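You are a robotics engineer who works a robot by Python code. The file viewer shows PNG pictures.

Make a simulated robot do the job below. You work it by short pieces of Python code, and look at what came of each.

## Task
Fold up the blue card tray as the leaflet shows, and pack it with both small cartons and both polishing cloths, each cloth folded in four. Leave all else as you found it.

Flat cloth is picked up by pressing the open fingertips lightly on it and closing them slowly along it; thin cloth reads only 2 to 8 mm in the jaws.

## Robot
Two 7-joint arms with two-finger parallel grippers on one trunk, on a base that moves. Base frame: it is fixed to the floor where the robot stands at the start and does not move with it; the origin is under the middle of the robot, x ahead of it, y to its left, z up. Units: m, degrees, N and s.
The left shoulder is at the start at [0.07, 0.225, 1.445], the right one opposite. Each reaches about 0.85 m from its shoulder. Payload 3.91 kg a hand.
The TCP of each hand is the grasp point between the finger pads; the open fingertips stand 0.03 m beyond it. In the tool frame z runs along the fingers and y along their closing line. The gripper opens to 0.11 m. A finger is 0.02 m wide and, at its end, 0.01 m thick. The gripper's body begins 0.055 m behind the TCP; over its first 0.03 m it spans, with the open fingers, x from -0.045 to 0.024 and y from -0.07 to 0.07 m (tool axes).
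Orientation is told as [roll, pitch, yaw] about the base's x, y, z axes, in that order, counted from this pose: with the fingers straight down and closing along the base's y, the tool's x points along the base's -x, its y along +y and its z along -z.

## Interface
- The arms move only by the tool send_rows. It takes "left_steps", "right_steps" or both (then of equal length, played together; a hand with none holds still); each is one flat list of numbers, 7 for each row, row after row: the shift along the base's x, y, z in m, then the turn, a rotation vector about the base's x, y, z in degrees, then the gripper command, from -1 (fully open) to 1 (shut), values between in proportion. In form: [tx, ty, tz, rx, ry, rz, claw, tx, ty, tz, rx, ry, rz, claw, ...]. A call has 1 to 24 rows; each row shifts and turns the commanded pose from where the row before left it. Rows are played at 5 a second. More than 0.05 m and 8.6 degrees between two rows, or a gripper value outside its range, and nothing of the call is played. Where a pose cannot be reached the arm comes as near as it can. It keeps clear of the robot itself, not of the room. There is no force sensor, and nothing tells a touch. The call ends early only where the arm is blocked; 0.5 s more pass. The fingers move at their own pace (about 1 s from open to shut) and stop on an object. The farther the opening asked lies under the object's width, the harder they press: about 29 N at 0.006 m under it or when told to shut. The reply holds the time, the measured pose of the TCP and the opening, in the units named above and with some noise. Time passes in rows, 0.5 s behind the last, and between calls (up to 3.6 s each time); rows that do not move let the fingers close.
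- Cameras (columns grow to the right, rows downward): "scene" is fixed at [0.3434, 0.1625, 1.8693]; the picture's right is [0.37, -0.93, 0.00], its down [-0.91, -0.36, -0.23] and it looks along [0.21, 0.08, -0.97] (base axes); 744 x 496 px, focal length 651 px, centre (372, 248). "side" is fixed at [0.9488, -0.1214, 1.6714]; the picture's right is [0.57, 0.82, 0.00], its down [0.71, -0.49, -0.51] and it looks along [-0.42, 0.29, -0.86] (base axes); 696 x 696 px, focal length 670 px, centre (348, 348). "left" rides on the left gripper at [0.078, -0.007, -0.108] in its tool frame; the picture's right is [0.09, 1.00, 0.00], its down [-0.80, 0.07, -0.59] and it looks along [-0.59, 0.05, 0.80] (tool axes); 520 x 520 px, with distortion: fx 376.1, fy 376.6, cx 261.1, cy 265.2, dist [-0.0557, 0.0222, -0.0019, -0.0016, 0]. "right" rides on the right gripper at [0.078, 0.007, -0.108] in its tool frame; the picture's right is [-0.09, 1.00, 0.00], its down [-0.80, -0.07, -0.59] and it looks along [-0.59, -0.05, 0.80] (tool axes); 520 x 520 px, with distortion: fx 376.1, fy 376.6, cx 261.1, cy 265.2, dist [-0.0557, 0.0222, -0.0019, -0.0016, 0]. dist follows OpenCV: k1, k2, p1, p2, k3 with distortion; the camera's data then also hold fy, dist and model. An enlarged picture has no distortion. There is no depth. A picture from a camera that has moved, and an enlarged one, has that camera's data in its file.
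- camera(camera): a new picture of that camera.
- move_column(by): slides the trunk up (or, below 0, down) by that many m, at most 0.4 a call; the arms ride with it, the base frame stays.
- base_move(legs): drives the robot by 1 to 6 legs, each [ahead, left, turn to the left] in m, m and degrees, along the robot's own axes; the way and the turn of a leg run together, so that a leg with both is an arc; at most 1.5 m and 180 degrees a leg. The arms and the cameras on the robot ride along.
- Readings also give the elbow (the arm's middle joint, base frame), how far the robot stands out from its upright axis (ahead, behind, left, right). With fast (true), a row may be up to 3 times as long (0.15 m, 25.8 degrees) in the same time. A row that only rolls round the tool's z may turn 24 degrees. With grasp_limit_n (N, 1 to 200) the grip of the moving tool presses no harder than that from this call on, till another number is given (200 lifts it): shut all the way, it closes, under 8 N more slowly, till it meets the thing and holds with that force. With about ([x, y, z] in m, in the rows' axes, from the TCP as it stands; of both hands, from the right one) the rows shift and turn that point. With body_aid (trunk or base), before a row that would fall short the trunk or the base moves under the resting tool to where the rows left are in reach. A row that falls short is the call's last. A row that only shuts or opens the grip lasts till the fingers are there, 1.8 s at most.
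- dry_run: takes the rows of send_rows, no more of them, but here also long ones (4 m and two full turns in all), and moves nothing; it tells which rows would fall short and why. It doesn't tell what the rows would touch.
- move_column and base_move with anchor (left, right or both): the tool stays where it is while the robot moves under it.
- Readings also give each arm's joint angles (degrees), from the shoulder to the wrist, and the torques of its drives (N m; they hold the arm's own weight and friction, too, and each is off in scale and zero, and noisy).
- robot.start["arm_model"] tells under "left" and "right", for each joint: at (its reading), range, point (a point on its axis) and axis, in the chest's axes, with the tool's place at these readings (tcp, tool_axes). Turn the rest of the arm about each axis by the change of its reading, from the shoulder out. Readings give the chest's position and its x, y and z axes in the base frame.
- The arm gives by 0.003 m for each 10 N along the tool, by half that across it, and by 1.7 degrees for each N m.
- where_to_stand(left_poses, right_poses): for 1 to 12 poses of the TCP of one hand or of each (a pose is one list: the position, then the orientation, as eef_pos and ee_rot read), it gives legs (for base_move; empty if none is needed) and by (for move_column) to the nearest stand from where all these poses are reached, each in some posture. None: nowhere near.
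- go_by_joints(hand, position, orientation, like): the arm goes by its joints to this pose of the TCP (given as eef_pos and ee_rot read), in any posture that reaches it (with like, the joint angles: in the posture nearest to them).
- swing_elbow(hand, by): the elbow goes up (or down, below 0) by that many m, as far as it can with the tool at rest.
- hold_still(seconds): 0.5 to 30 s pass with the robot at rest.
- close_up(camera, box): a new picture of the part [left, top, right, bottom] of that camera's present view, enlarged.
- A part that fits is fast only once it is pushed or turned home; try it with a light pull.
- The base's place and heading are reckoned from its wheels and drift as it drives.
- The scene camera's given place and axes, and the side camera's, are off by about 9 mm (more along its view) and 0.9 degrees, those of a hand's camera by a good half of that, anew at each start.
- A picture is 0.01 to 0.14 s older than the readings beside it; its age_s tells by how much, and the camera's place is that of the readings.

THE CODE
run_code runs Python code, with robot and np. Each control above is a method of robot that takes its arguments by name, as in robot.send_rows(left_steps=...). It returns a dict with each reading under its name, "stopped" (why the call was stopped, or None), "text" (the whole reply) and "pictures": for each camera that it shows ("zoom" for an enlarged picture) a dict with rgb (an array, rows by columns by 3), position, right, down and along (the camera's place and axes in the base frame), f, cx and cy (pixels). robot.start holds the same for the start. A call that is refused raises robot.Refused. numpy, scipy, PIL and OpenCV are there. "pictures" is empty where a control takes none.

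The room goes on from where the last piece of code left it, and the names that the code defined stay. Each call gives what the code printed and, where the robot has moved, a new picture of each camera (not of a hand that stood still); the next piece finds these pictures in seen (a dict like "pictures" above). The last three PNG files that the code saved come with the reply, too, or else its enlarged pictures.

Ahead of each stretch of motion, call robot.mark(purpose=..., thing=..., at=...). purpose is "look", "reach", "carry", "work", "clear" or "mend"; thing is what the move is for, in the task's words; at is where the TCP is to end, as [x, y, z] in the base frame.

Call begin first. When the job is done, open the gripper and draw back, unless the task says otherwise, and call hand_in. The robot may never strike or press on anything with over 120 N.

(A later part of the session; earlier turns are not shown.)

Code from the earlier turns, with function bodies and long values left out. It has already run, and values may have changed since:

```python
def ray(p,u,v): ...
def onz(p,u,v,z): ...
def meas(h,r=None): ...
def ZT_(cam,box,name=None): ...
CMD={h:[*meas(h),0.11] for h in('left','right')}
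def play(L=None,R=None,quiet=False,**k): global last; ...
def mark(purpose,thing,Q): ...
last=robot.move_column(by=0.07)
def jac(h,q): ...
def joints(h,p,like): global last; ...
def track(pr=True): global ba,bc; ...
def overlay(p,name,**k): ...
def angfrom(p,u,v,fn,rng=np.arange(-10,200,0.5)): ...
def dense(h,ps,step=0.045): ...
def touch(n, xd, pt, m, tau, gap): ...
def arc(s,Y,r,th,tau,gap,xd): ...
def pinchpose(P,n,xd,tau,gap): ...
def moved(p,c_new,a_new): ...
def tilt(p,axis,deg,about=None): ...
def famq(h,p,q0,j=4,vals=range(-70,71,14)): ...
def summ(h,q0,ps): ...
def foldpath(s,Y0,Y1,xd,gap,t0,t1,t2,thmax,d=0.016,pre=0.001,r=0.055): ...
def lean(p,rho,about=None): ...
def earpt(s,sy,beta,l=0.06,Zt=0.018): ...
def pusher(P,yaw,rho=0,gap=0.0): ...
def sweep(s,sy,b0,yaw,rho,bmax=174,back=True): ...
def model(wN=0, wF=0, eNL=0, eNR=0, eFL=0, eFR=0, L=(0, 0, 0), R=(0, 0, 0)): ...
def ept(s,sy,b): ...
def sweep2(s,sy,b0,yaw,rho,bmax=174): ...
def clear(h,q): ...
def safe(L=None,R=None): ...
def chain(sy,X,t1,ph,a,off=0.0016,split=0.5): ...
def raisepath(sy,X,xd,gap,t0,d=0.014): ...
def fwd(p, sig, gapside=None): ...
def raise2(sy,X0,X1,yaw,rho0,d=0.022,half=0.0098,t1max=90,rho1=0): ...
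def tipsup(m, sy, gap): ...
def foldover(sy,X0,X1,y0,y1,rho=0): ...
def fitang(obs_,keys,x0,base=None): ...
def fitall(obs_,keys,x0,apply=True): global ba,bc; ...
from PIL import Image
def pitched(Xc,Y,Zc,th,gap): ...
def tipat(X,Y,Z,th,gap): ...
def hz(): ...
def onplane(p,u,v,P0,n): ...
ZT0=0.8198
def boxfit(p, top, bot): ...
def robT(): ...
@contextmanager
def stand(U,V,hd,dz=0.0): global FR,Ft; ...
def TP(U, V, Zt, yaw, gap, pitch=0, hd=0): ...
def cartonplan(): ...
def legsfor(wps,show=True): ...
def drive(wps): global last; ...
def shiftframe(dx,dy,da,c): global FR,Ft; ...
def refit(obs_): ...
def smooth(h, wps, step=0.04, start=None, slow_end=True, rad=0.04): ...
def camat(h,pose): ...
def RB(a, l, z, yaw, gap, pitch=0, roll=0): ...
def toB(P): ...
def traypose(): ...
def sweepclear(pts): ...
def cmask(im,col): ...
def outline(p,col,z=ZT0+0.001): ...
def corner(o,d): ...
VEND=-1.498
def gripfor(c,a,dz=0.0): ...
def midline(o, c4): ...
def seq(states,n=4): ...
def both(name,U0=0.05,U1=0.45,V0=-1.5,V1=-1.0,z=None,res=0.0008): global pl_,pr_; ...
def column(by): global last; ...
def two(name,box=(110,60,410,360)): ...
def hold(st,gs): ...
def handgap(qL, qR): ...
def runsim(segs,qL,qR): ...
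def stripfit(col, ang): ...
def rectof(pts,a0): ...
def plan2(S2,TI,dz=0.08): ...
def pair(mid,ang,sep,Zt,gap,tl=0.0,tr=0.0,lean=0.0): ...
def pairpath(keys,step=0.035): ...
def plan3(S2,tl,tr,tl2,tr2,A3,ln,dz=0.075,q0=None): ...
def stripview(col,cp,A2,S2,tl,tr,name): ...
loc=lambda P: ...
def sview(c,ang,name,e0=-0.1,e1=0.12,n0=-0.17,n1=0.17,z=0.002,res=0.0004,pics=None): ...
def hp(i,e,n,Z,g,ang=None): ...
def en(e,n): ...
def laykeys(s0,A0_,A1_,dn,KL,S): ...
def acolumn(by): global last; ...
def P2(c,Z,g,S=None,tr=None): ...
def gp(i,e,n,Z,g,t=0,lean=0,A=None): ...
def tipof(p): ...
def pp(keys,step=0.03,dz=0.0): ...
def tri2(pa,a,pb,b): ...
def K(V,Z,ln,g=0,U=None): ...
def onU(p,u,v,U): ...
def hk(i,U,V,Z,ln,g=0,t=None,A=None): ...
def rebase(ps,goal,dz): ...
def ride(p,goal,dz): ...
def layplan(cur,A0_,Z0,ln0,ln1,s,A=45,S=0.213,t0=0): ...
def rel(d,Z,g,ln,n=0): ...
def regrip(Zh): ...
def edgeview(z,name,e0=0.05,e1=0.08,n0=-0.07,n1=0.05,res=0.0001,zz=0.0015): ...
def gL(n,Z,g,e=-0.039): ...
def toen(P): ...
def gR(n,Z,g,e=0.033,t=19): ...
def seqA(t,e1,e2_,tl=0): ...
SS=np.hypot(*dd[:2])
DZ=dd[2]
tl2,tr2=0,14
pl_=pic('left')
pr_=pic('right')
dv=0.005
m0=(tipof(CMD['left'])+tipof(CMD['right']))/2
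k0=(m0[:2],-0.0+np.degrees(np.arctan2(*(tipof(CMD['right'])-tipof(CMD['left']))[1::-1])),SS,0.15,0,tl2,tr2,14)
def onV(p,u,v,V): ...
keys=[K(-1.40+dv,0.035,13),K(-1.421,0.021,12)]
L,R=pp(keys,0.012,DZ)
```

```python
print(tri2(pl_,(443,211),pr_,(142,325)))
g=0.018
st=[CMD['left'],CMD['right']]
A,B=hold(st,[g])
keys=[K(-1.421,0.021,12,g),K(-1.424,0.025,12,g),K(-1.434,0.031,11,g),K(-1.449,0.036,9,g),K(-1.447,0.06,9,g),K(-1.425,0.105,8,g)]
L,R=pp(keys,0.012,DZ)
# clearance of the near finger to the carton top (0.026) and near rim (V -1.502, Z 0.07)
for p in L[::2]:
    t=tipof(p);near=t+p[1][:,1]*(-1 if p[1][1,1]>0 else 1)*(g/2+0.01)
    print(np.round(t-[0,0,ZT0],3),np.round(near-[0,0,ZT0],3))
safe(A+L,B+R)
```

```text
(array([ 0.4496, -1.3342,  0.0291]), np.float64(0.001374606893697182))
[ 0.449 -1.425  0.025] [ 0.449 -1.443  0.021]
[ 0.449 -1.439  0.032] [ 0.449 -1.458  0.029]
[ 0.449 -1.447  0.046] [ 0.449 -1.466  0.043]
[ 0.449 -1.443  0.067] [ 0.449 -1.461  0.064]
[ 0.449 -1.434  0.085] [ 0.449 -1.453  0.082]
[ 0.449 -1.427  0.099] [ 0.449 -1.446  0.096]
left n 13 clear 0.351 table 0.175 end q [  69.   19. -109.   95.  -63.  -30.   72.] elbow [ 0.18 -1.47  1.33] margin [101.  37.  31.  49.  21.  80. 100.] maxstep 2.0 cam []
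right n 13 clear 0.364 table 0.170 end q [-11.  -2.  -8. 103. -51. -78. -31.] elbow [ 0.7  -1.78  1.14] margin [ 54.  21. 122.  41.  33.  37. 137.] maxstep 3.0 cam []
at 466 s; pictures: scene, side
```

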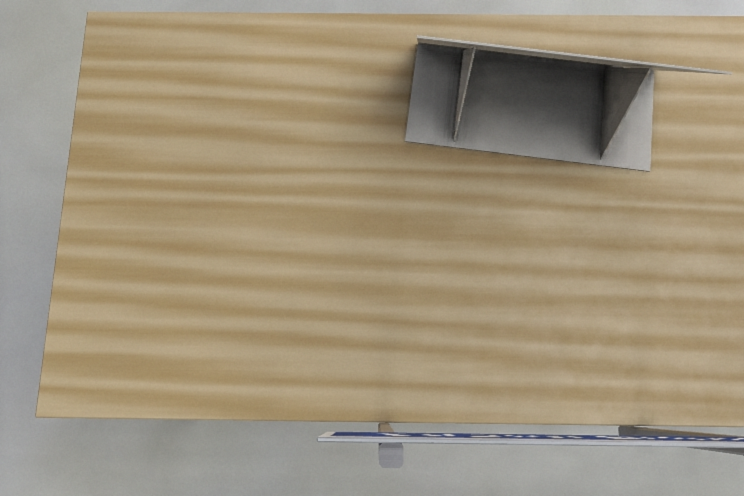

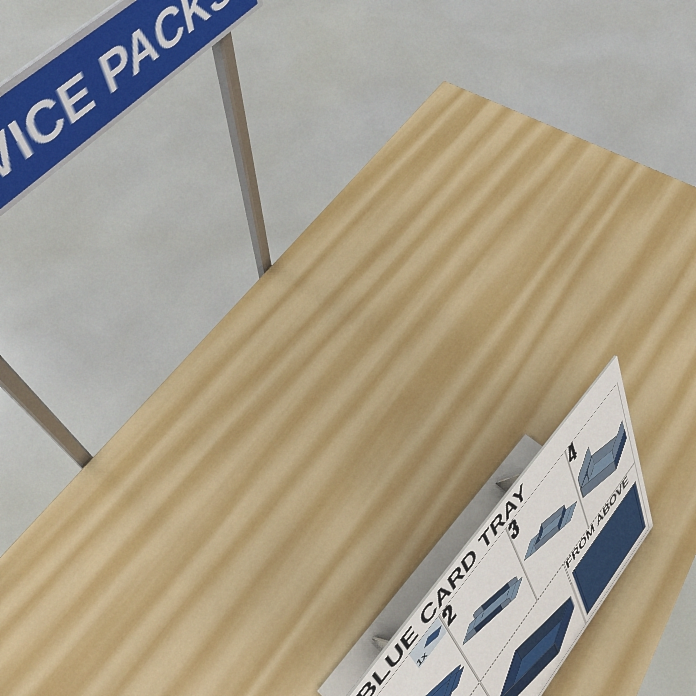

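```python
print(tri2(pl_,(70,243),pr_,(416,337)))
keys=[K(-1.421,0.021,12,g),K(-1.423,0.027,12,g),K(-1.433,0.033,11,g),K(-1.450,0.037,9,g),K(-1.448,0.06,9,g),K(-1.425,0.105,8,g)]
L,R=pp(keys,0.012,DZ);safe(A+L,B+R)
mark('clear','purple polishing cloth in the tray',[0.496,-1.43,ZT0+0.135])
play(A+L,B+R)
both('a.png',0.39,0.62,-1.53,-1.28,z=ZT0+0.007,res=0.0005)
```

```text
(array([ 0.4637, -1.4961,  0.0214]), np.float64(0.00590177895383894))
left n 13 clear 0.351 table 0.175 end q [  69.   19. -109.   95.  -63.  -30.   72.] elbow [ 0.18 -1.47  1.33] margin [101.  37.  31.  49.  21.  80. 100.] maxstep 2.0 cam []
right n 13 clear 0.364 table 0.170 end q [-11.  -2.  -8. 103. -51. -78. -31.] elbow [ 0.7  -1.78  1.14] margin [ 53.  21. 122.  41.  33.  37. 137.] maxstep 3.0 cam []
t 469.7
left pos [ 0.4492 -1.4283  0.9537] err mm [-0.1  0.2 -0.2] rot err [ 0.1 -0.6  0. ] gap 0.0181 q [68.6, 18.9, -108.7, 95.4, -62.6, -30.2, 72.4] tq [13.85, -1.15, 7.34, 2.2, 0.02, -0.2, 0.04] elbow [ 0.177 -1.475  1.327]
right pos [ 0.5484 -1.4307  0.9547] err mm [-1.5 -0.9  0.5] rot err [ 0.3  0.1 -0.2] gap 0.0185 q [-12.2, -1.2, -8.4, 104.2, -49.9, -77.2, -31.9] tq [4.47, -2.32, -0.36, 7.25, -0.15, 0.21, 0.12] elbow [ 0.7   -1.784  1.142]
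at 470 s; pictures: scene, right, left, side, a.png
```

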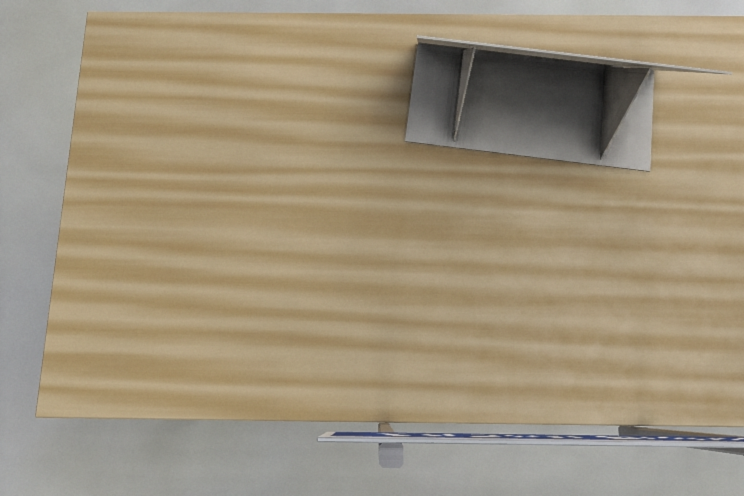

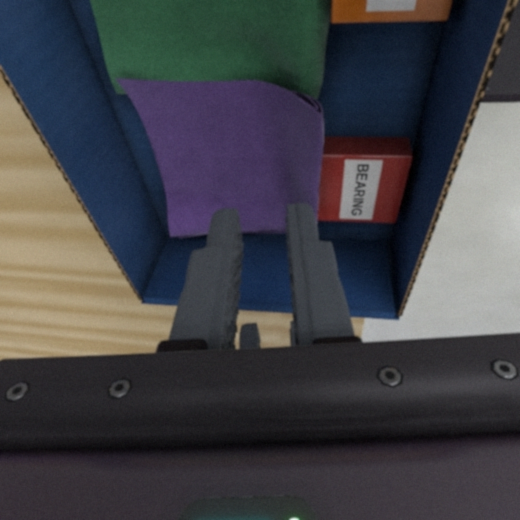

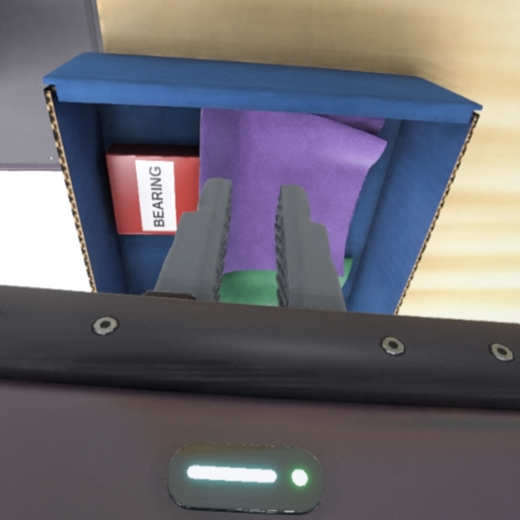

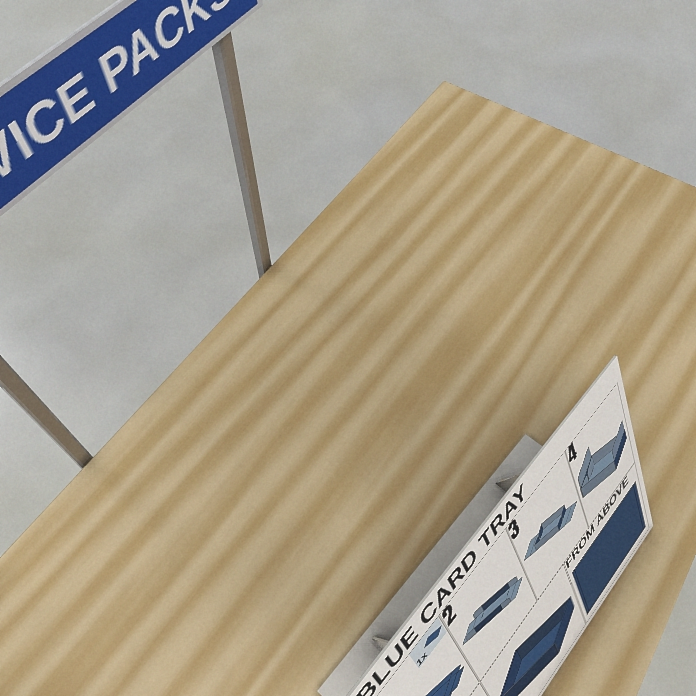

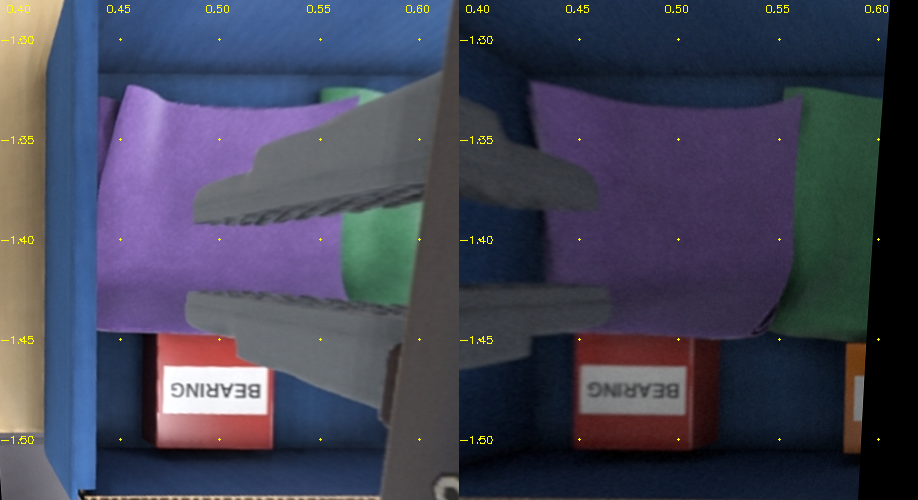

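```python
zl=ZT_('left',[180,80,420,320]);zr=ZT_('right',[100,40,340,280])
def gam(im,g=0.6): return (255*(im/255.)**g).astype(np.uint8)
Image.fromarray(np.hstack([zl['rgb'],gam(zr['rgb'])])).save('a.png');print(zl['rgb'].shape)
print(tri2(pl_,(387,142),pr_,(169,237)))
print(tri2(pl_,(343,277),pr_,(119,80)))
```

```text
(520, 520, 3)
(array([ 0.4474, -1.3325,  0.0271]), np.float64(0.0012374420510897152))
(array([ 0.5637, -1.3323,  0.0141]), np.float64(0.0008435701913195236))
at 470 s; pictures: a.png
```

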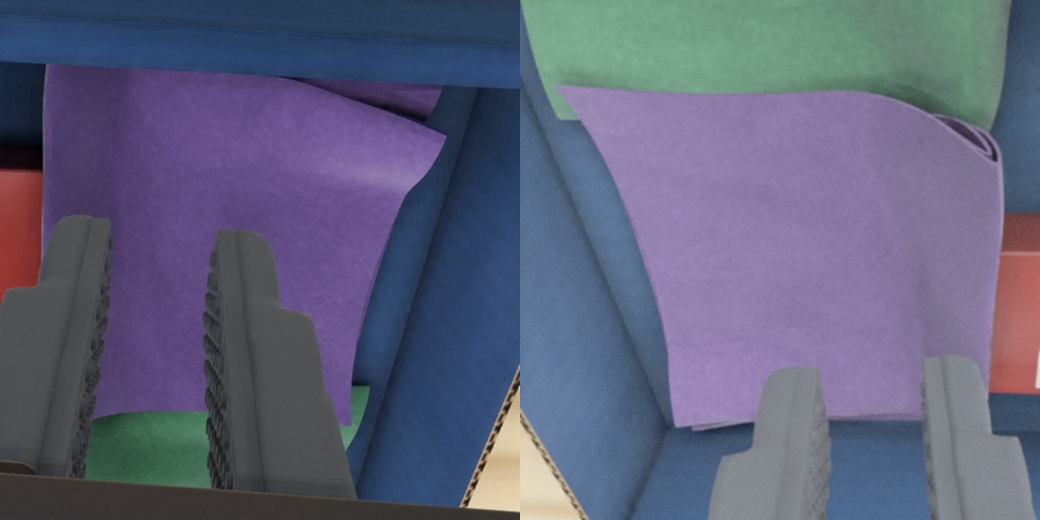

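```python
print(onV(pr_,319.2,113.8,-1.444))
o,d=ray(pr_,319.2,113.8);x=o+d*(0.558-o[0])/d[0];print(x-[0,0,ZT0],o-[0,0,ZT0])
```

```text
[ 0.4802 -1.444  -0.0925]
[ 0.558  -1.4469  0.0477] [ 0.6518 -1.4504  0.2168]
at 470 s; pictures: none, as the robot has not moved
```

```python
ln=5
wL=[hk(0,0.478,-1.402,0.06,7,0.004,0),hk(0,0.49,-1.39,0.03,ln,0,0),hk(0,0.49,-1.39,0.014,ln,0,0)]
L1=smooth('left',wL,0.022)
L1+=[hk(0,0.49,-1.39,0.009,ln,0,0),hk(0,0.49,-1.39,0.0066,ln,0,0)]
L2=[hk(0,0.49,-1.39+d,0.0066,ln,0,0) for d in (0.002,0.006,0.011,0.015,0.0165)]+[hk(0,0.49,-1.3735,0.011,ln,0,0)]
R1=smooth('right',[hk(1,0.60,-1.455,0.112,8,0.04,12)],0.022)
runsim([('down',(L1,R1))],last['left_joint angles'],last['right_joint angles'])
safe(L1+L2,R1)
```

```text
down gap 0.025 cam [np.int64(0), np.int64(0)]
  L q0 [  69   19 -109   95  -63  -30   72] end [  59    3 -112   62  -52  -21   58] J2 3..17 J6 -29..-21 J5 -62..-52 margin 22 clear 0.32 step 6
  R q0 [-12  -1  -8 104 -50 -77 -32] end [-18  -5   4 111 -59 -80 -36] J2 -5..-2 J6 -80..-78 J5 -59..-52 margin 18 clear 0.37 step 3
left n 15 clear 0.304 table 0.166 end q [  60.    2. -112.   59.  -53.  -19.   56.] elbow [ 0.27 -1.48  1.28] margin [102.  25.  35.  52.  22.  86. 101.] maxstep 6.0 cam []
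right n 15 clear 0.370 table 0.253 end q [-18.  -5.   4. 111. -59. -80. -36.] elbow [ 0.68 -1.81  1.15] margin [ 48.  18. 141.  33.  25.  35. 136.] maxstep 3.0 cam []
at 470 s; pictures: scene, side
```

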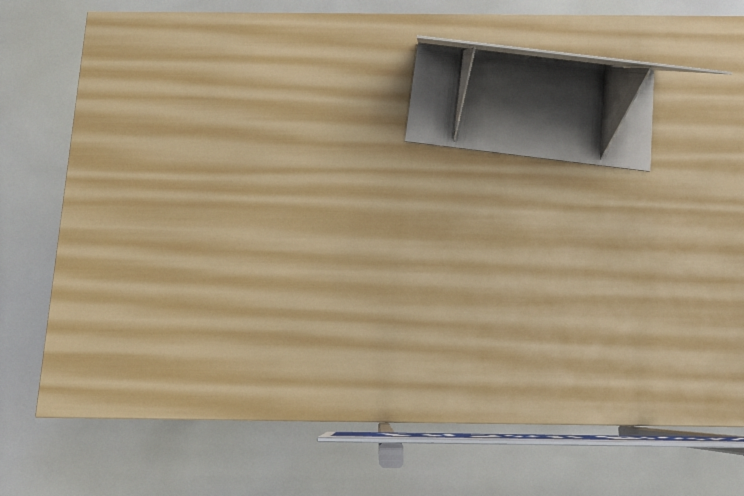

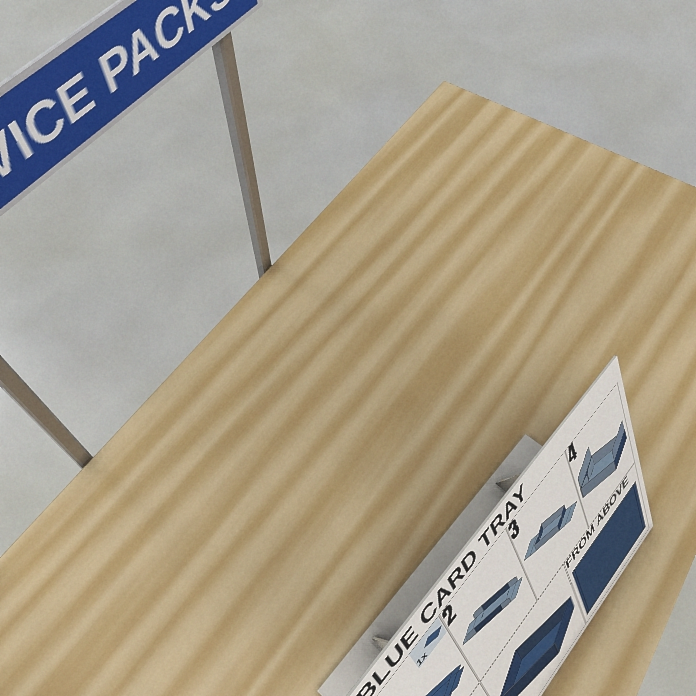

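```python
mark('work','purple polishing cloth: smooth it flat in the tray',[0.49,-1.376,ZT0+0.04])
play(L1,R1)
print(tipof([*meas('left'),0])-[0,0,ZT0])
both('a.png',0.39,0.62,-1.53,-1.28,z=ZT0+0.007,res=0.0005)
```

```text
t 472.4
left pos [ 0.4884 -1.3917  0.8566] err mm [-1.6  0.9  0.3] rot err [ 0.1 -0.2  0.1] gap 0.0 q [59.5, 3.8, -112.2, 63.3, -52.1, -21.4, 58.2] tq [15.33, -2.43, 6.08, 1.78, 0.15, -0.03, -0.01] elbow [ 0.256 -1.488  1.28 ]
right pos [ 0.605  -1.4592  0.962 ] err mm [-1.1 -0.1  1.1] rot err [ 0.3  0.4 -0.4] gap 0.0402 q [-19.0, -5.5, 3.7, 111.5, -59.3, -79.5, -35.3] tq [3.39, -2.37, -0.66, 6.73, -0.22, 0.12, 0.11] elbow [ 0.682 -1.819  1.15 ]
[ 0.4885 -1.3891  0.0069]
at 472 s; pictures: scene, right, left, side, a.png
```

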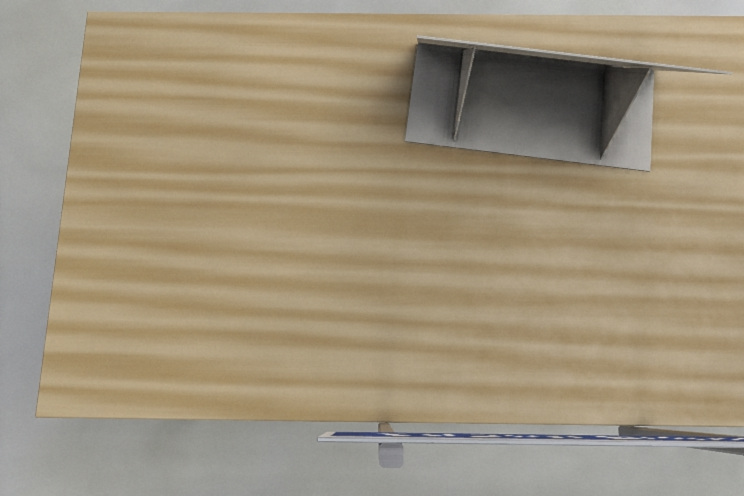

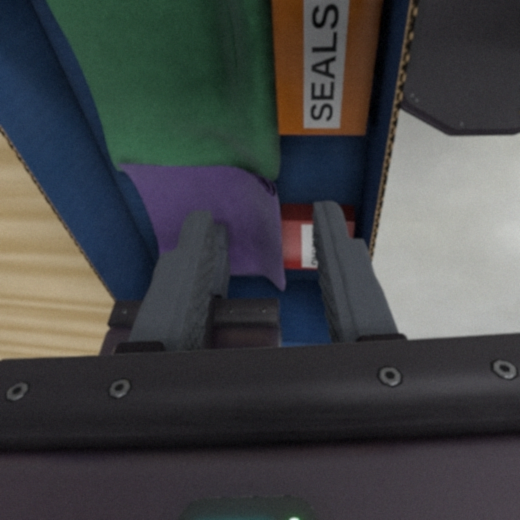

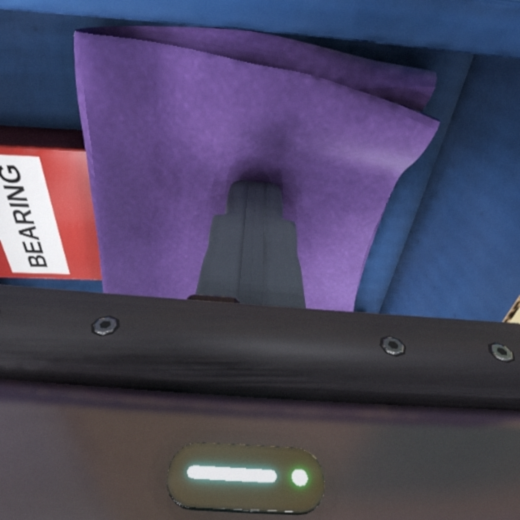

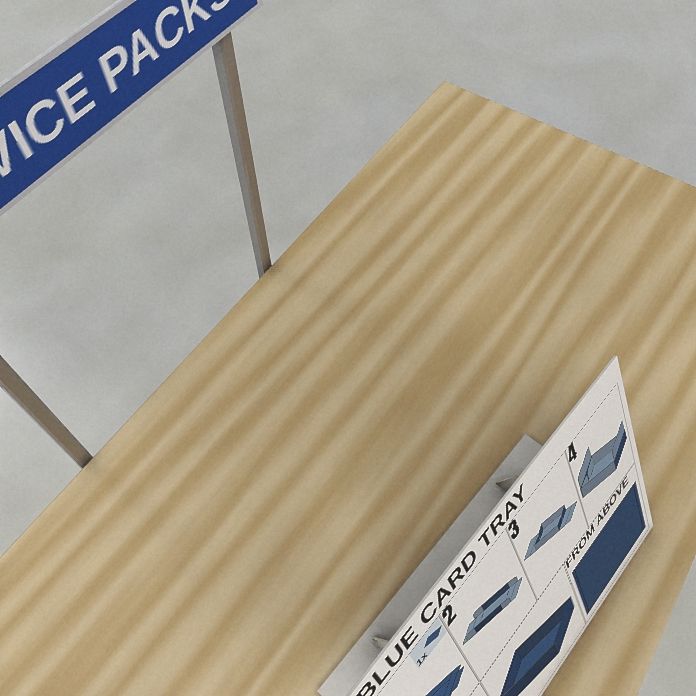

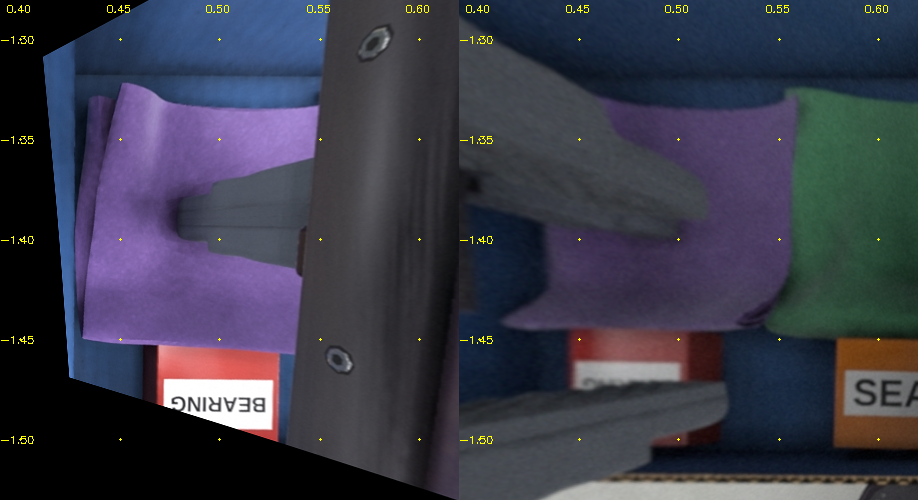

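```python
print(tri2(pl_,(75,31),pr_,(284,290)))
zz=0.0056
L2=[hk(0,0.49,-1.39+d,zz,ln,0,0) for d in (0,0.002,0.006,0.011,0.015,0.0165)]
play(L2,None)
print(tipof([*meas('left'),0])-[0,0,ZT0])
both('a.png',0.39,0.62,-1.53,-1.28,z=ZT0+0.007,res=0.0005)
```

```text
(array([ 0.4296, -1.4444,  0.0196]), np.float64(0.00030807043189064756))
t 473.8
left pos [ 0.4889 -1.3759  0.8558] err mm [-1.   0.2  0.5] rot err [-0.  -0.3  0. ] gap 0.0 q [59.6, 2.3, -111.8, 59.1, -52.0, -19.1, 56.0] tq [15.35, -1.63, 5.63, 1.16, 0.25, -0.25, 0.01] elbow [ 0.263 -1.487  1.281]
right pos [ 0.605  -1.4592  0.962 ] err mm [-1.1 -0.1  1.1] rot err [ 0.3  0.4 -0.4] gap 0.0402 q [-19.0, -5.4, 3.7, 111.5, -59.3, -79.5, -35.3] tq [2.86, -2.13, -0.6, 7.1, -0.18, 0.19, 0.1] elbow [ 0.682 -1.819  1.15 ]
[ 0.4891 -1.3733  0.0061]
at 474 s; pictures: scene, left, side, a.png
```

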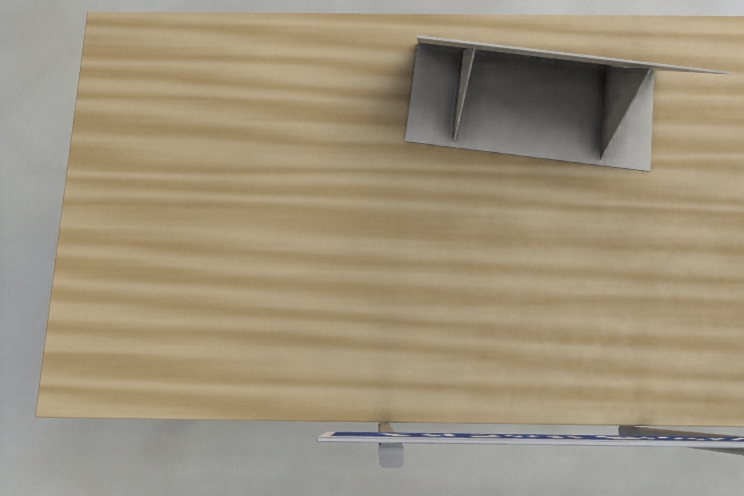

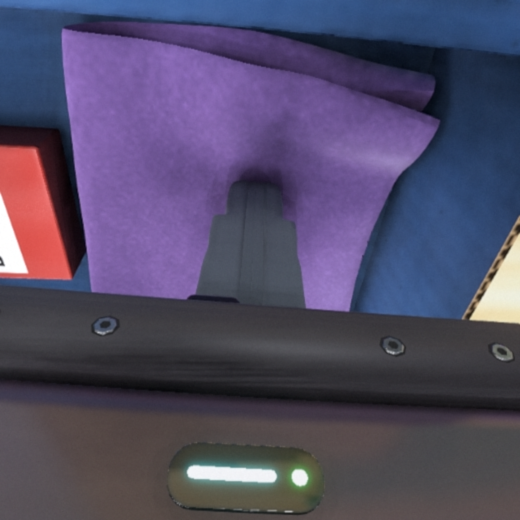

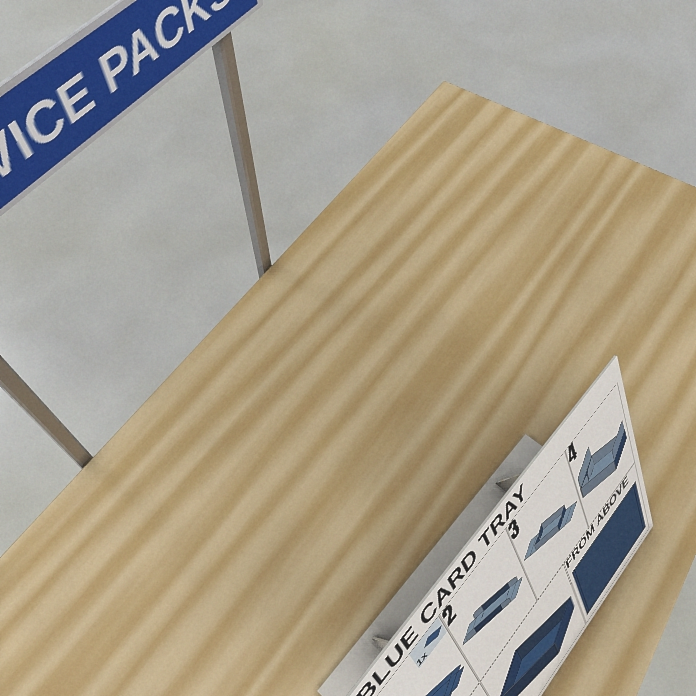

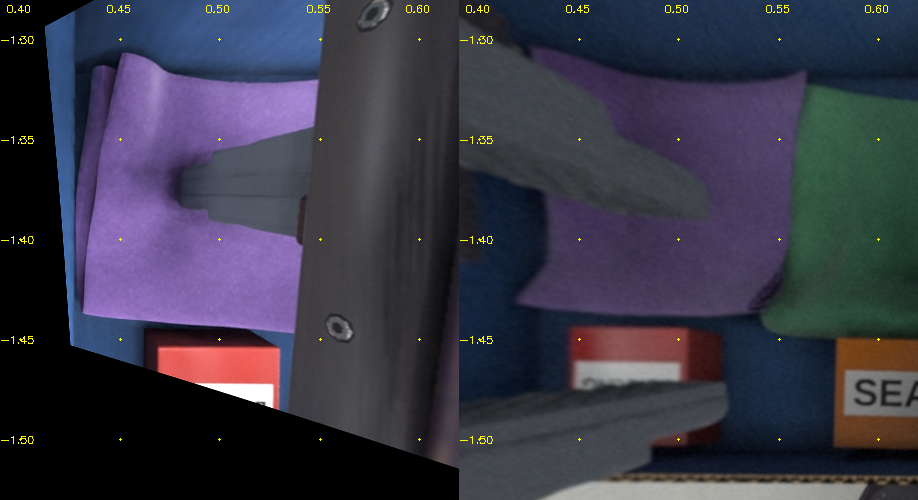

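```python
L3=[hk(0,0.49,-1.3735,0.0105,ln,0,0)]
L3+=smooth('left',[hk(0,0.472,-1.35,0.0105,ln,0,0),hk(0,0.444,-1.342,0.0095,ln,0,0)],0.012,start=L3[0],rad=0.015)
L3+=[hk(0,0.444,-1.342,0.008,ln,0,0)]
L4=smooth('left',[hk(0,0.447,-1.345,0.035,ln,0,0),hk(0,0.47,-1.385,0.06,ln,0,0)],0.02,start=L3[-1],rad=0.02)
safe(L3+L4,None)
play(L3+L4,None)
both('a.png',0.39,0.62,-1.53,-1.28,z=ZT0+0.007,res=0.0005)
```

```text
left n 16 clear 0.272 table 0.167 end q [  65.   10. -109.   75.  -58.  -22.   62.] elbow [ 0.22 -1.47  1.31] margin [105.  25.  35.  54.  26.  93. 110.] maxstep 4.0 cam []
t 477.4
left pos [ 0.4682 -1.3858  0.9103] err mm [-1.8  1.8  0.6] rot err [ 0.2 -0.2  0.1] gap 0.0 q [66.1, 10.6, -110.3, 76.1, -57.8, -21.8, 63.4] tq [15.61, -1.85, 7.19, 1.39, 0.0, 0.01, -0.04] elbow [ 0.22  -1.473  1.312]
right pos [ 0.6049 -1.4594  0.9621] err mm [-1.3 -0.2  1.2] rot err [ 0.3  0.4 -0.4] gap 0.0402 q [-19.0, -5.4, 3.6, 111.5, -59.3, -79.4, -35.3] tq [3.53, -2.1, -0.64, 6.82, -0.13, 0.22, 0.12] elbow [ 0.682 -1.819  1.15 ]
at 477 s; pictures: scene, left, side, a.png
```

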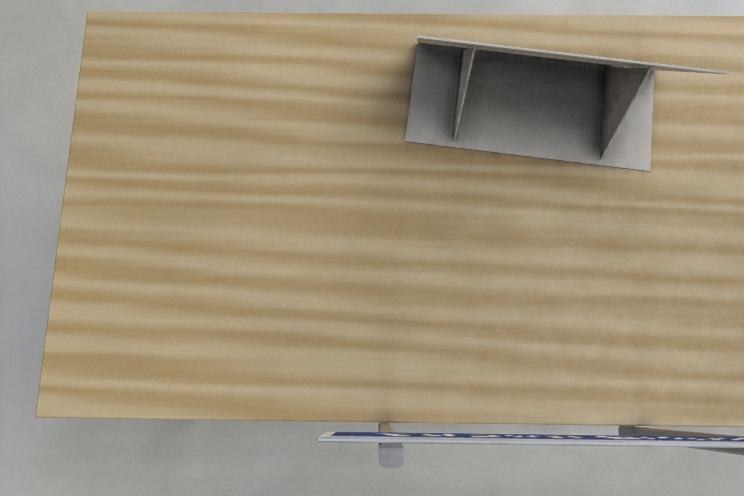

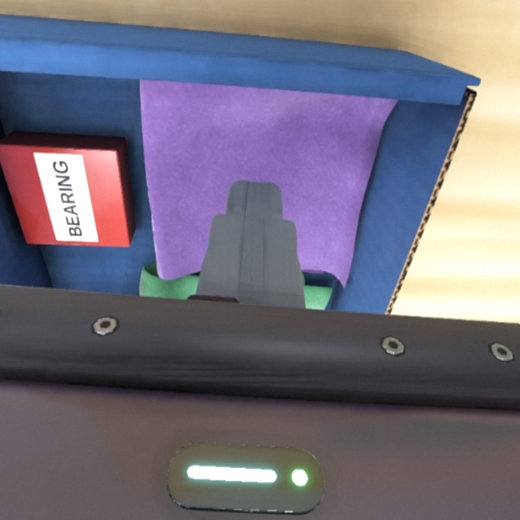

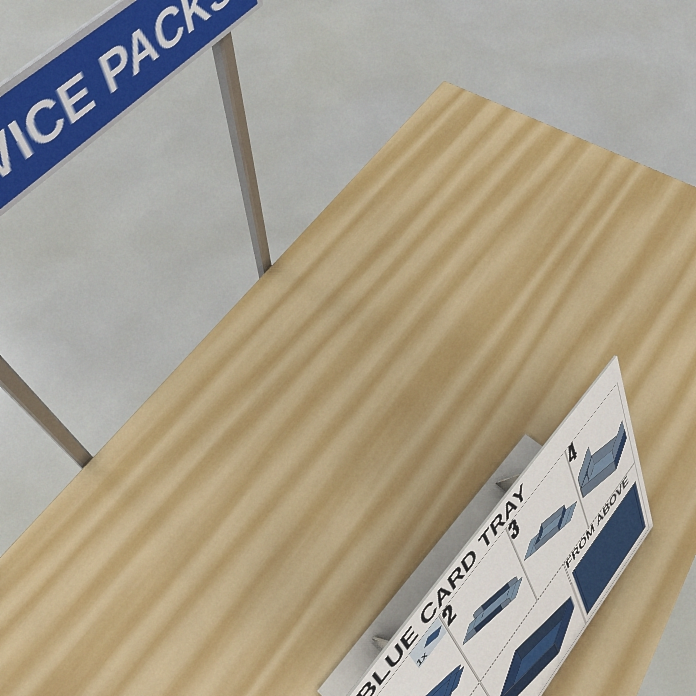

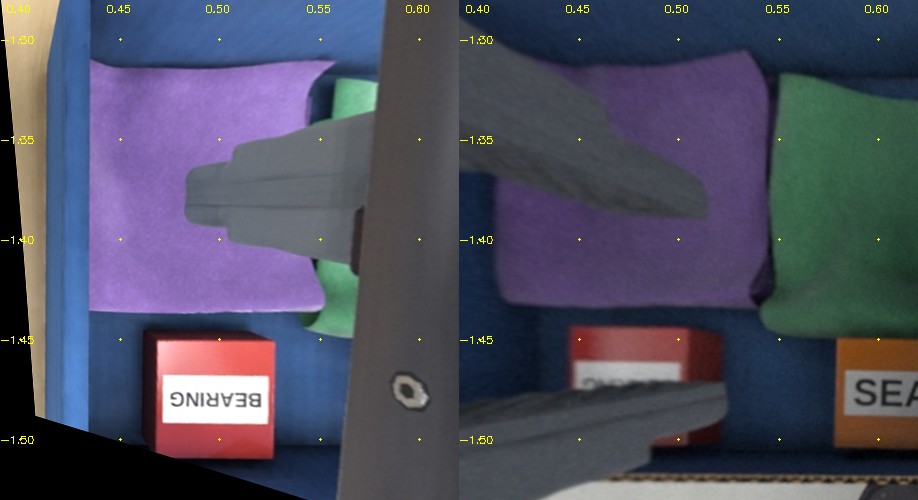

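```python
zl=ZT_('left',[130,50,410,330]);zr=ZT_('right',[90,110,310,330])
Image.fromarray(np.hstack([zl['rgb'],gam(zr['rgb'])])).save('a.png')
zl2=ZT_('left',[280,220,380,320]);zr2=ZT_('right',[95,140,195,240])
Image.fromarray(np.hstack([zl2['rgb'],gam(zr2['rgb'])])).save('b.png')
```

```text
at 477 s; pictures: a.png, b.png
```

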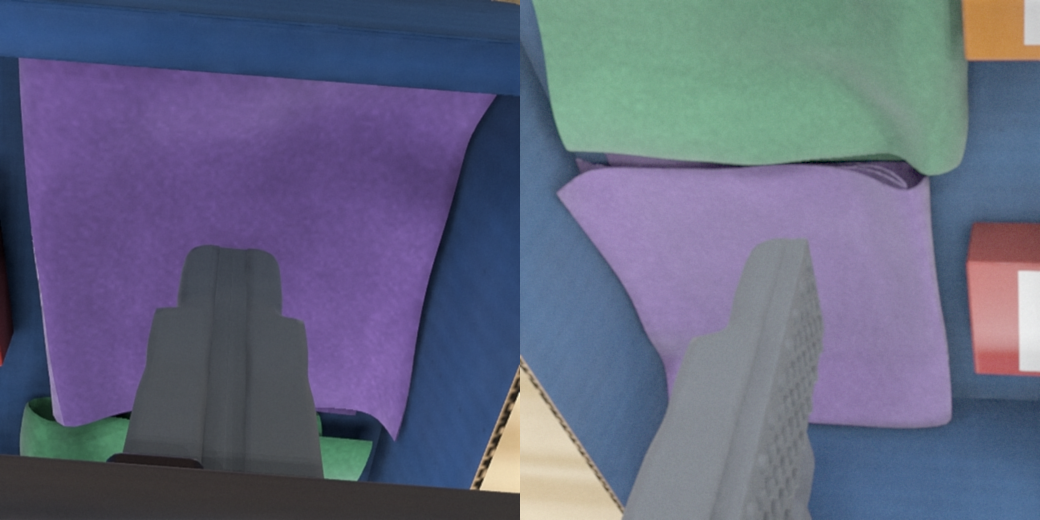

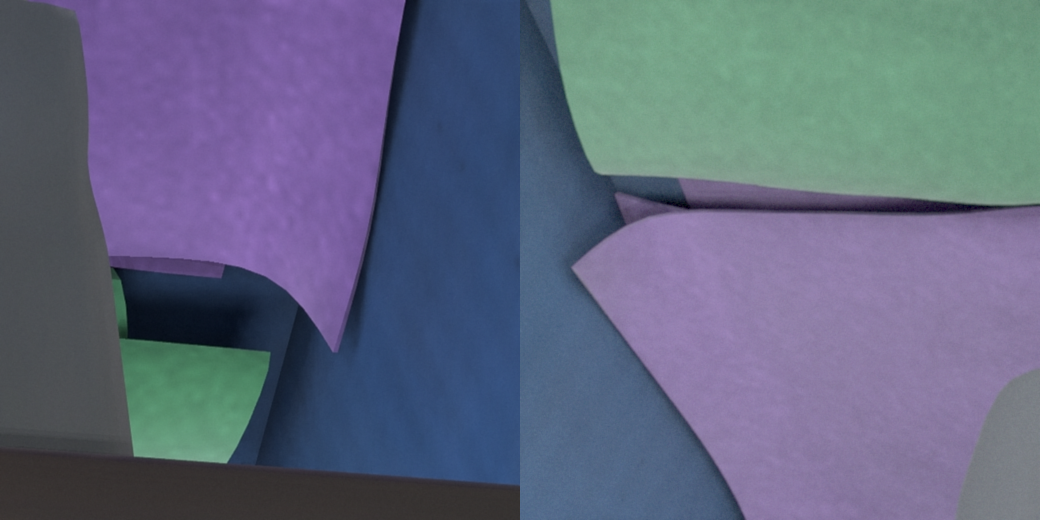

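```python
print('bottom',onz(pl_,322.7,272.9,ZT0+0.003),onz(pr_,126.2,174.6,ZT0+0.003))
print('top',tri2(pl_,(344.6,287.3),pr_,(105,191.3)))
print('2nd',onV(pr_,95+96/5.2,140+192/5.2,-1.317))
print('near right',tri2(pl_,(130+62*280/520,50+424*280/520),pr_,(90+392*220/520,110+188*220/520)))
def onU(p,u,v,U):
    o,d=ray(p,u,v);x=o+d*(U-o[0])/d[0];x[2]-=ZT0;return x
print('left edge',onU(pr_,90+425*220/520,110+422*220/520,0.425),onU(pr_,90+330*220/520,110+425*220/520,0.425))
```

```text
bottom [ 0.5481 -1.3271  0.8228] [ 0.5465 -1.3276  0.8228]
top (array([ 0.5451, -1.3172,  0.0216]), np.float64(0.00034116104770834133))
2nd [ 0.5456 -1.317   0.0045]
near right (array([ 0.5426, -1.4307,  0.0173]), np.float64(0.0005332118618453281))
left edge [ 0.425  -1.4302  0.0151] [ 0.425  -1.3919  0.0186]
at 477 s; pictures: none, as the robot has not moved
```

```python
zz=0.0062
L1=smooth('left',[hk(0,0.478,-1.362,0.03,ln,0,0),hk(0,0.478,-1.36,0.013,ln,0,0)],0.02,rad=0.02)
L1+=[hk(0,0.478,-1.36,0.008,ln,0,0),hk(0,0.478,-1.36,zz,ln,0,0)]
L2=[hk(0,0.478+0.011*s,-1.36-0.012*s,zz,ln,0,0) for s in (0.1,0.35,0.65,0.9,1)]+[hk(0,0.489,-1.372,0.011,ln,0,0)]
L3=smooth('left',[hk(0,0.487,-1.374,0.04,ln,0,0),hk(0,0.475,-1.385,0.07,6,0,0)],0.022,start=L2[-1],rad=0.02)
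safe(L1+L2+L3,None)
mark('work','purple polishing cloth: smooth it flat in the tray',[0.489,-1.375,ZT0+0.04])
play(L1+L2+L3,None)
both('a.png',0.39,0.62,-1.53,-1.28,z=ZT0+0.007,res=0.0005)
zl=ZT_('left',[130,50,410,330]);zr=ZT_('right',[90,110,310,330])
Image.fromarray(np.hstack([zl['rgb'],gam(zr['rgb'])])).save('b.png')
```

```text
left n 18 clear 0.290 table 0.165 end q [  67.   10. -110.   77.  -59.  -23.   65.] elbow [ 0.22 -1.47  1.32] margin [103.  25.  34.  55.  25.  92. 107.] maxstep 5.0 cam []
t 481.7
left pos [ 0.4744 -1.387   0.9198] err mm [-0.6  1.1  0.2] rot err [-0.  -0.3  0.1] gap 0.0 q [66.8, 10.6, -109.4, 78.0, -59.1, -23.1, 64.9] tq [14.65, -1.88, 7.05, 1.9, 0.1, -0.09, 0.03] elbow [ 0.221 -1.471  1.315]
right pos [ 0.6048 -1.4591  0.962 ] err mm [-1.4  0.1  1.1] rot err [ 0.3  0.4 -0.4] gap 0.0402 q [-19.0, -5.7, 3.8, 111.6, -59.5, -79.7, -35.4] tq [2.69, -1.45, -0.7, 7.16, -0.15, 0.21, 0.11] elbow [ 0.681 -1.818  1.15 ]
at 482 s; pictures: scene, left, side, a.png, b.png
```

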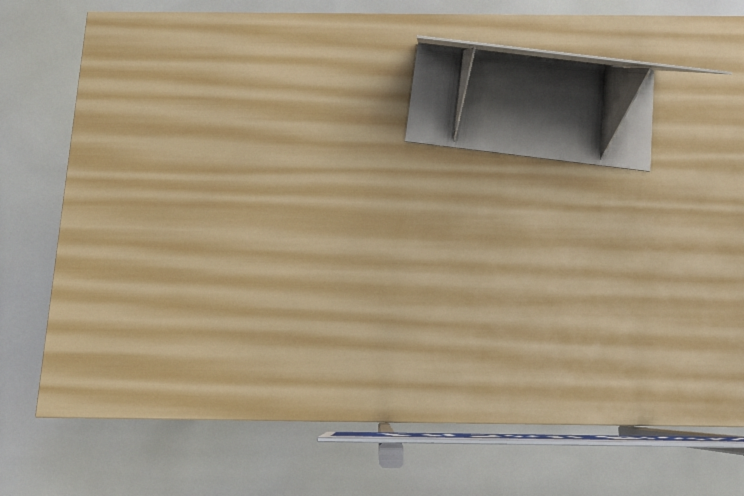

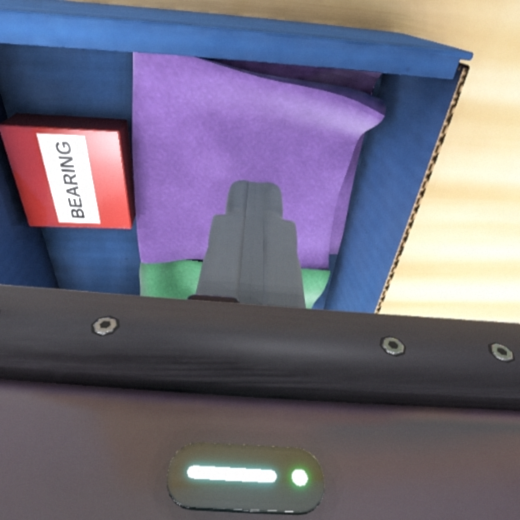

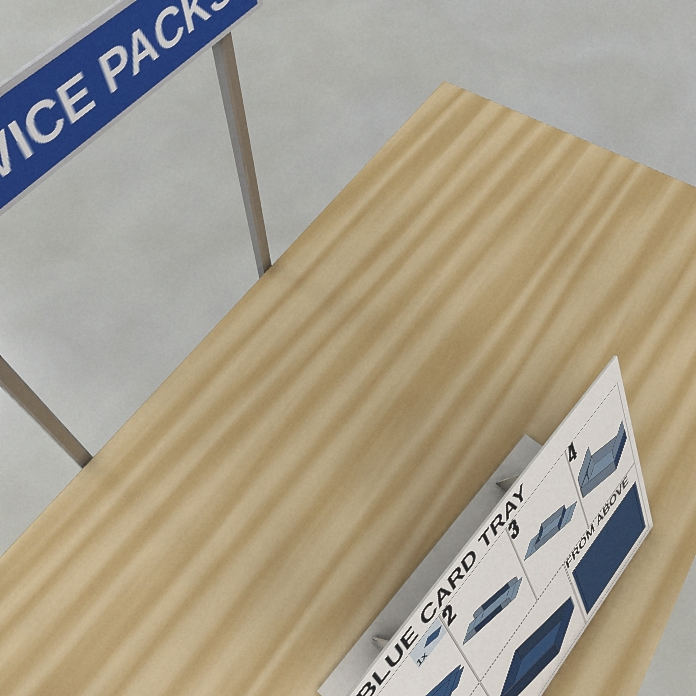

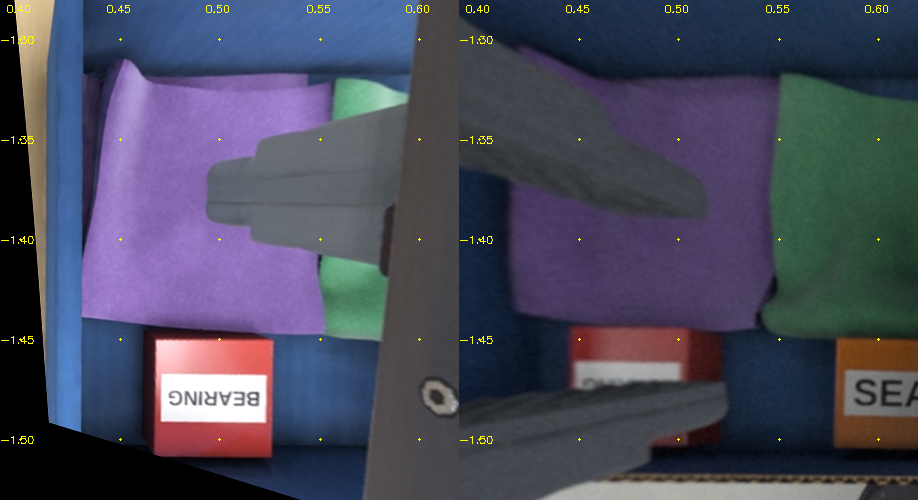

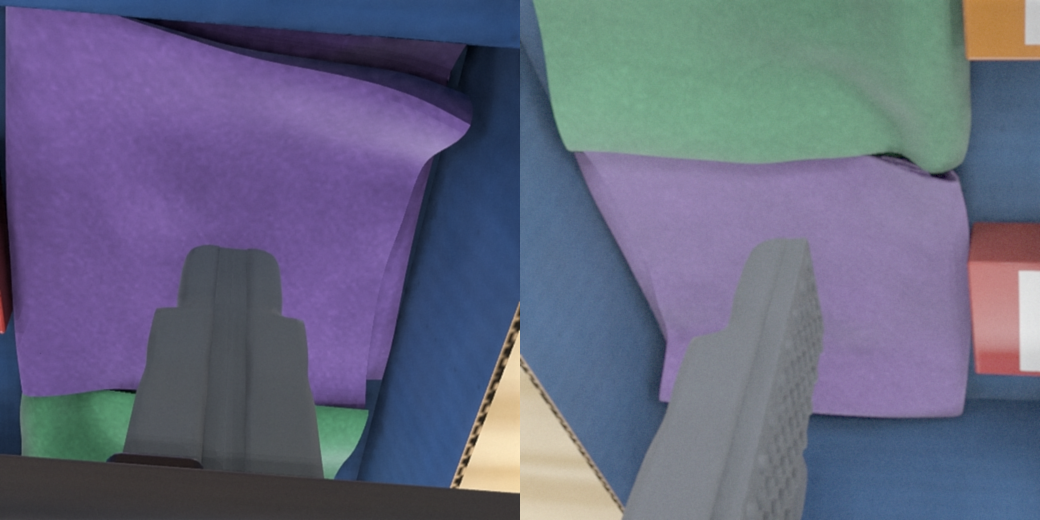

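```python
print('curl',tri2(pl_,(384,116),pr_,(149.5,280)))
both('a.png',0.40,0.74,-1.56,-1.40,z=ZT0+0.070,res=0.0005)
Image.fromarray(gam(pr_['rgb'])).resize((1040,1040),Image.LANCZOS).save('b.png')
print(VEND)
```

```text
curl (array([ 0.4468, -1.3199,  0.0278]), np.float64(0.0013716266914893637))
-1.498
at 482 s; pictures: a.png, b.png
```

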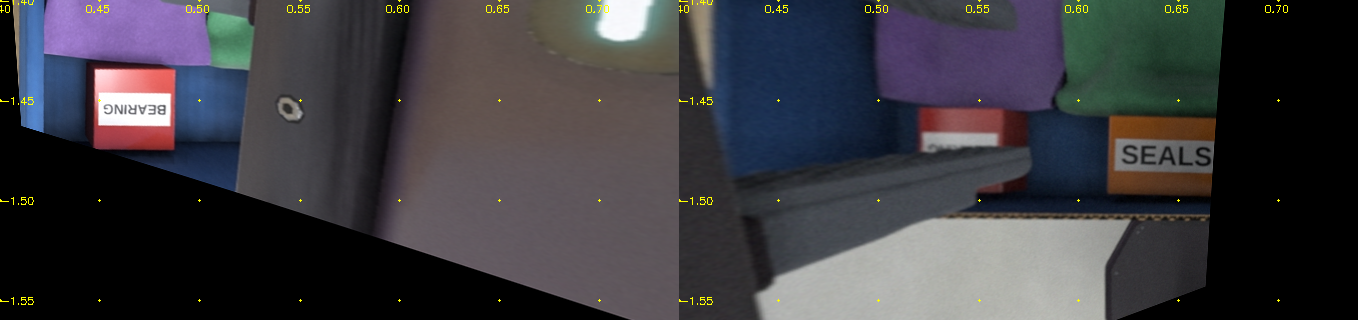

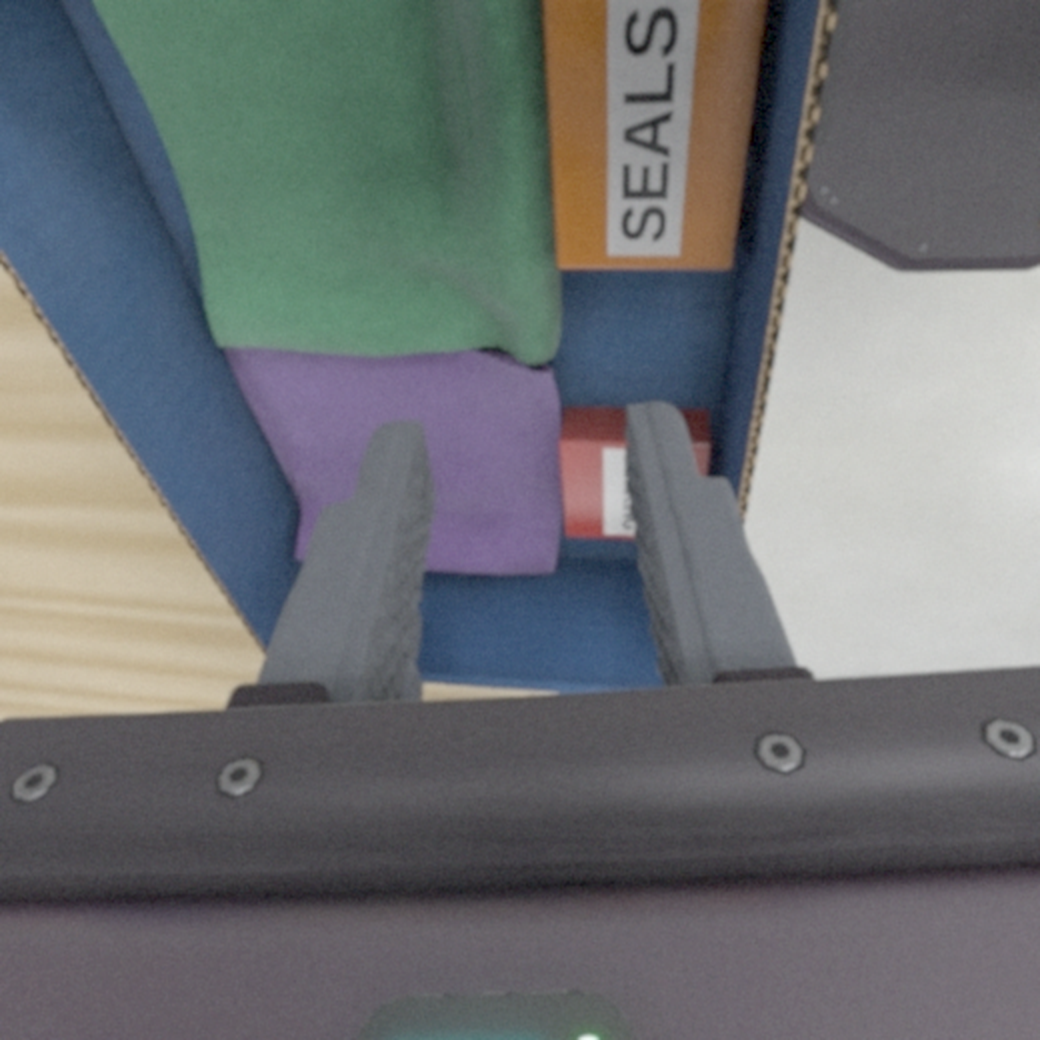

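```python
Vw=-1.5065
wL=[hk(0,0.462,-1.39,0.115,8,0.02,0),hk(0,0.37,-1.39,0.17,12,0.08,0)]
L1=smooth('left',wL,0.03)
wR=[hk(1,0.587,Vw-0.002,0.098,4,0.026,5),hk(1,0.585,Vw,0.075,3,0.022,3),hk(1,0.585,Vw+0.001,0.05,3,0.022,3)]
R1=smooth('right',wR,0.018,rad=0.02)
G=R1[-1]
R2=[[G[0],G[1],0.0]]
d=np.array([-0.025,0.045,0])
R3=[[G[0]+d*s,G[1],0.0] for s in (0.06,0.2,0.4,0.6,0.8,0.94,1)]
R4=[[G[0]+d,G[1],0.025]]
R5=smooth('right',[[G[0]+d+[0.001,-0.002,0.045],G[1],0.03],hk(1,0.66,-1.44,0.19,12,0.08,10)],0.03,start=R4[-1])
runsim([('in',(L1,R1)),('slide',([L1[-1]],R2+R3+R4+R5))],last['left_joint angles'],last['right_joint angles'])
safe(L1,R1+R2+R3+R4+R5)
print(len(L1),len(R1))
```

```text
in gap 0.064 cam [np.int64(0), np.int64(0)]
  L q0 [  67   11 -109   78  -59  -23   65] end [  78   35 -108  108  -65  -28   68] J2 12..35 J6 -28..-24 J5 -65..-60 margin 19 clear 0.31 step 5
  R q0 [-19  -6   4 112 -60 -80 -35] end [-16  16 -23 104 -42 -76 -21] J2 -4..16 J6 -83..-76 J5 -58..-42 margin 19 clear 0.41 step 4
slide gap 0.100 cam [np.int64(0), np.int64(0)]
  L q0 [  78   35 -108  108  -65  -28   68] end [  78   35 -108  108  -65  -28   68] J2 35..35 J6 -28..-28 J5 -65..-65 margin 19 clear 0.33 step 0
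  R q0 [-16  16 -23 104 -42 -76 -21] end [-14 -29  24 124 -59 -96 -65] J2 -29..16 J6 -96..-76 J5 -59..-42 margin -6 clear 0.39 step 8
left n 27 clear 0.313 table 0.241 end q [  78.   35. -108.  108.  -65.  -28.   68.] elbow [ 0.1  -1.49  1.38] margin [ 92.  35.  38.  36.  19.  87. 102.] maxstep 5.0 cam []
right n 27 clear 0.393 table 0.209 end q [-14. -29.  24. 124. -59. -96. -65.] elbow [ 0.57 -1.79  1.18] margin [ 44.  -6. 123.  20.  25.  19. 107.] maxstep 8.0 cam []
Traceback (most recent call last):
  File "code263", line 13, in <module>
    safe(L1,R1+R2+R3+R4+R5)
    ~~~~^^^^^^^^^^^^^^^^^^^
  File "code61", line 8, in safe
    assert check(L,R,dr=False)
           ~~~~~^^^^^^^^^^^^^^
AssertionError
at 482 s; pictures: none, as the robot has not moved
```

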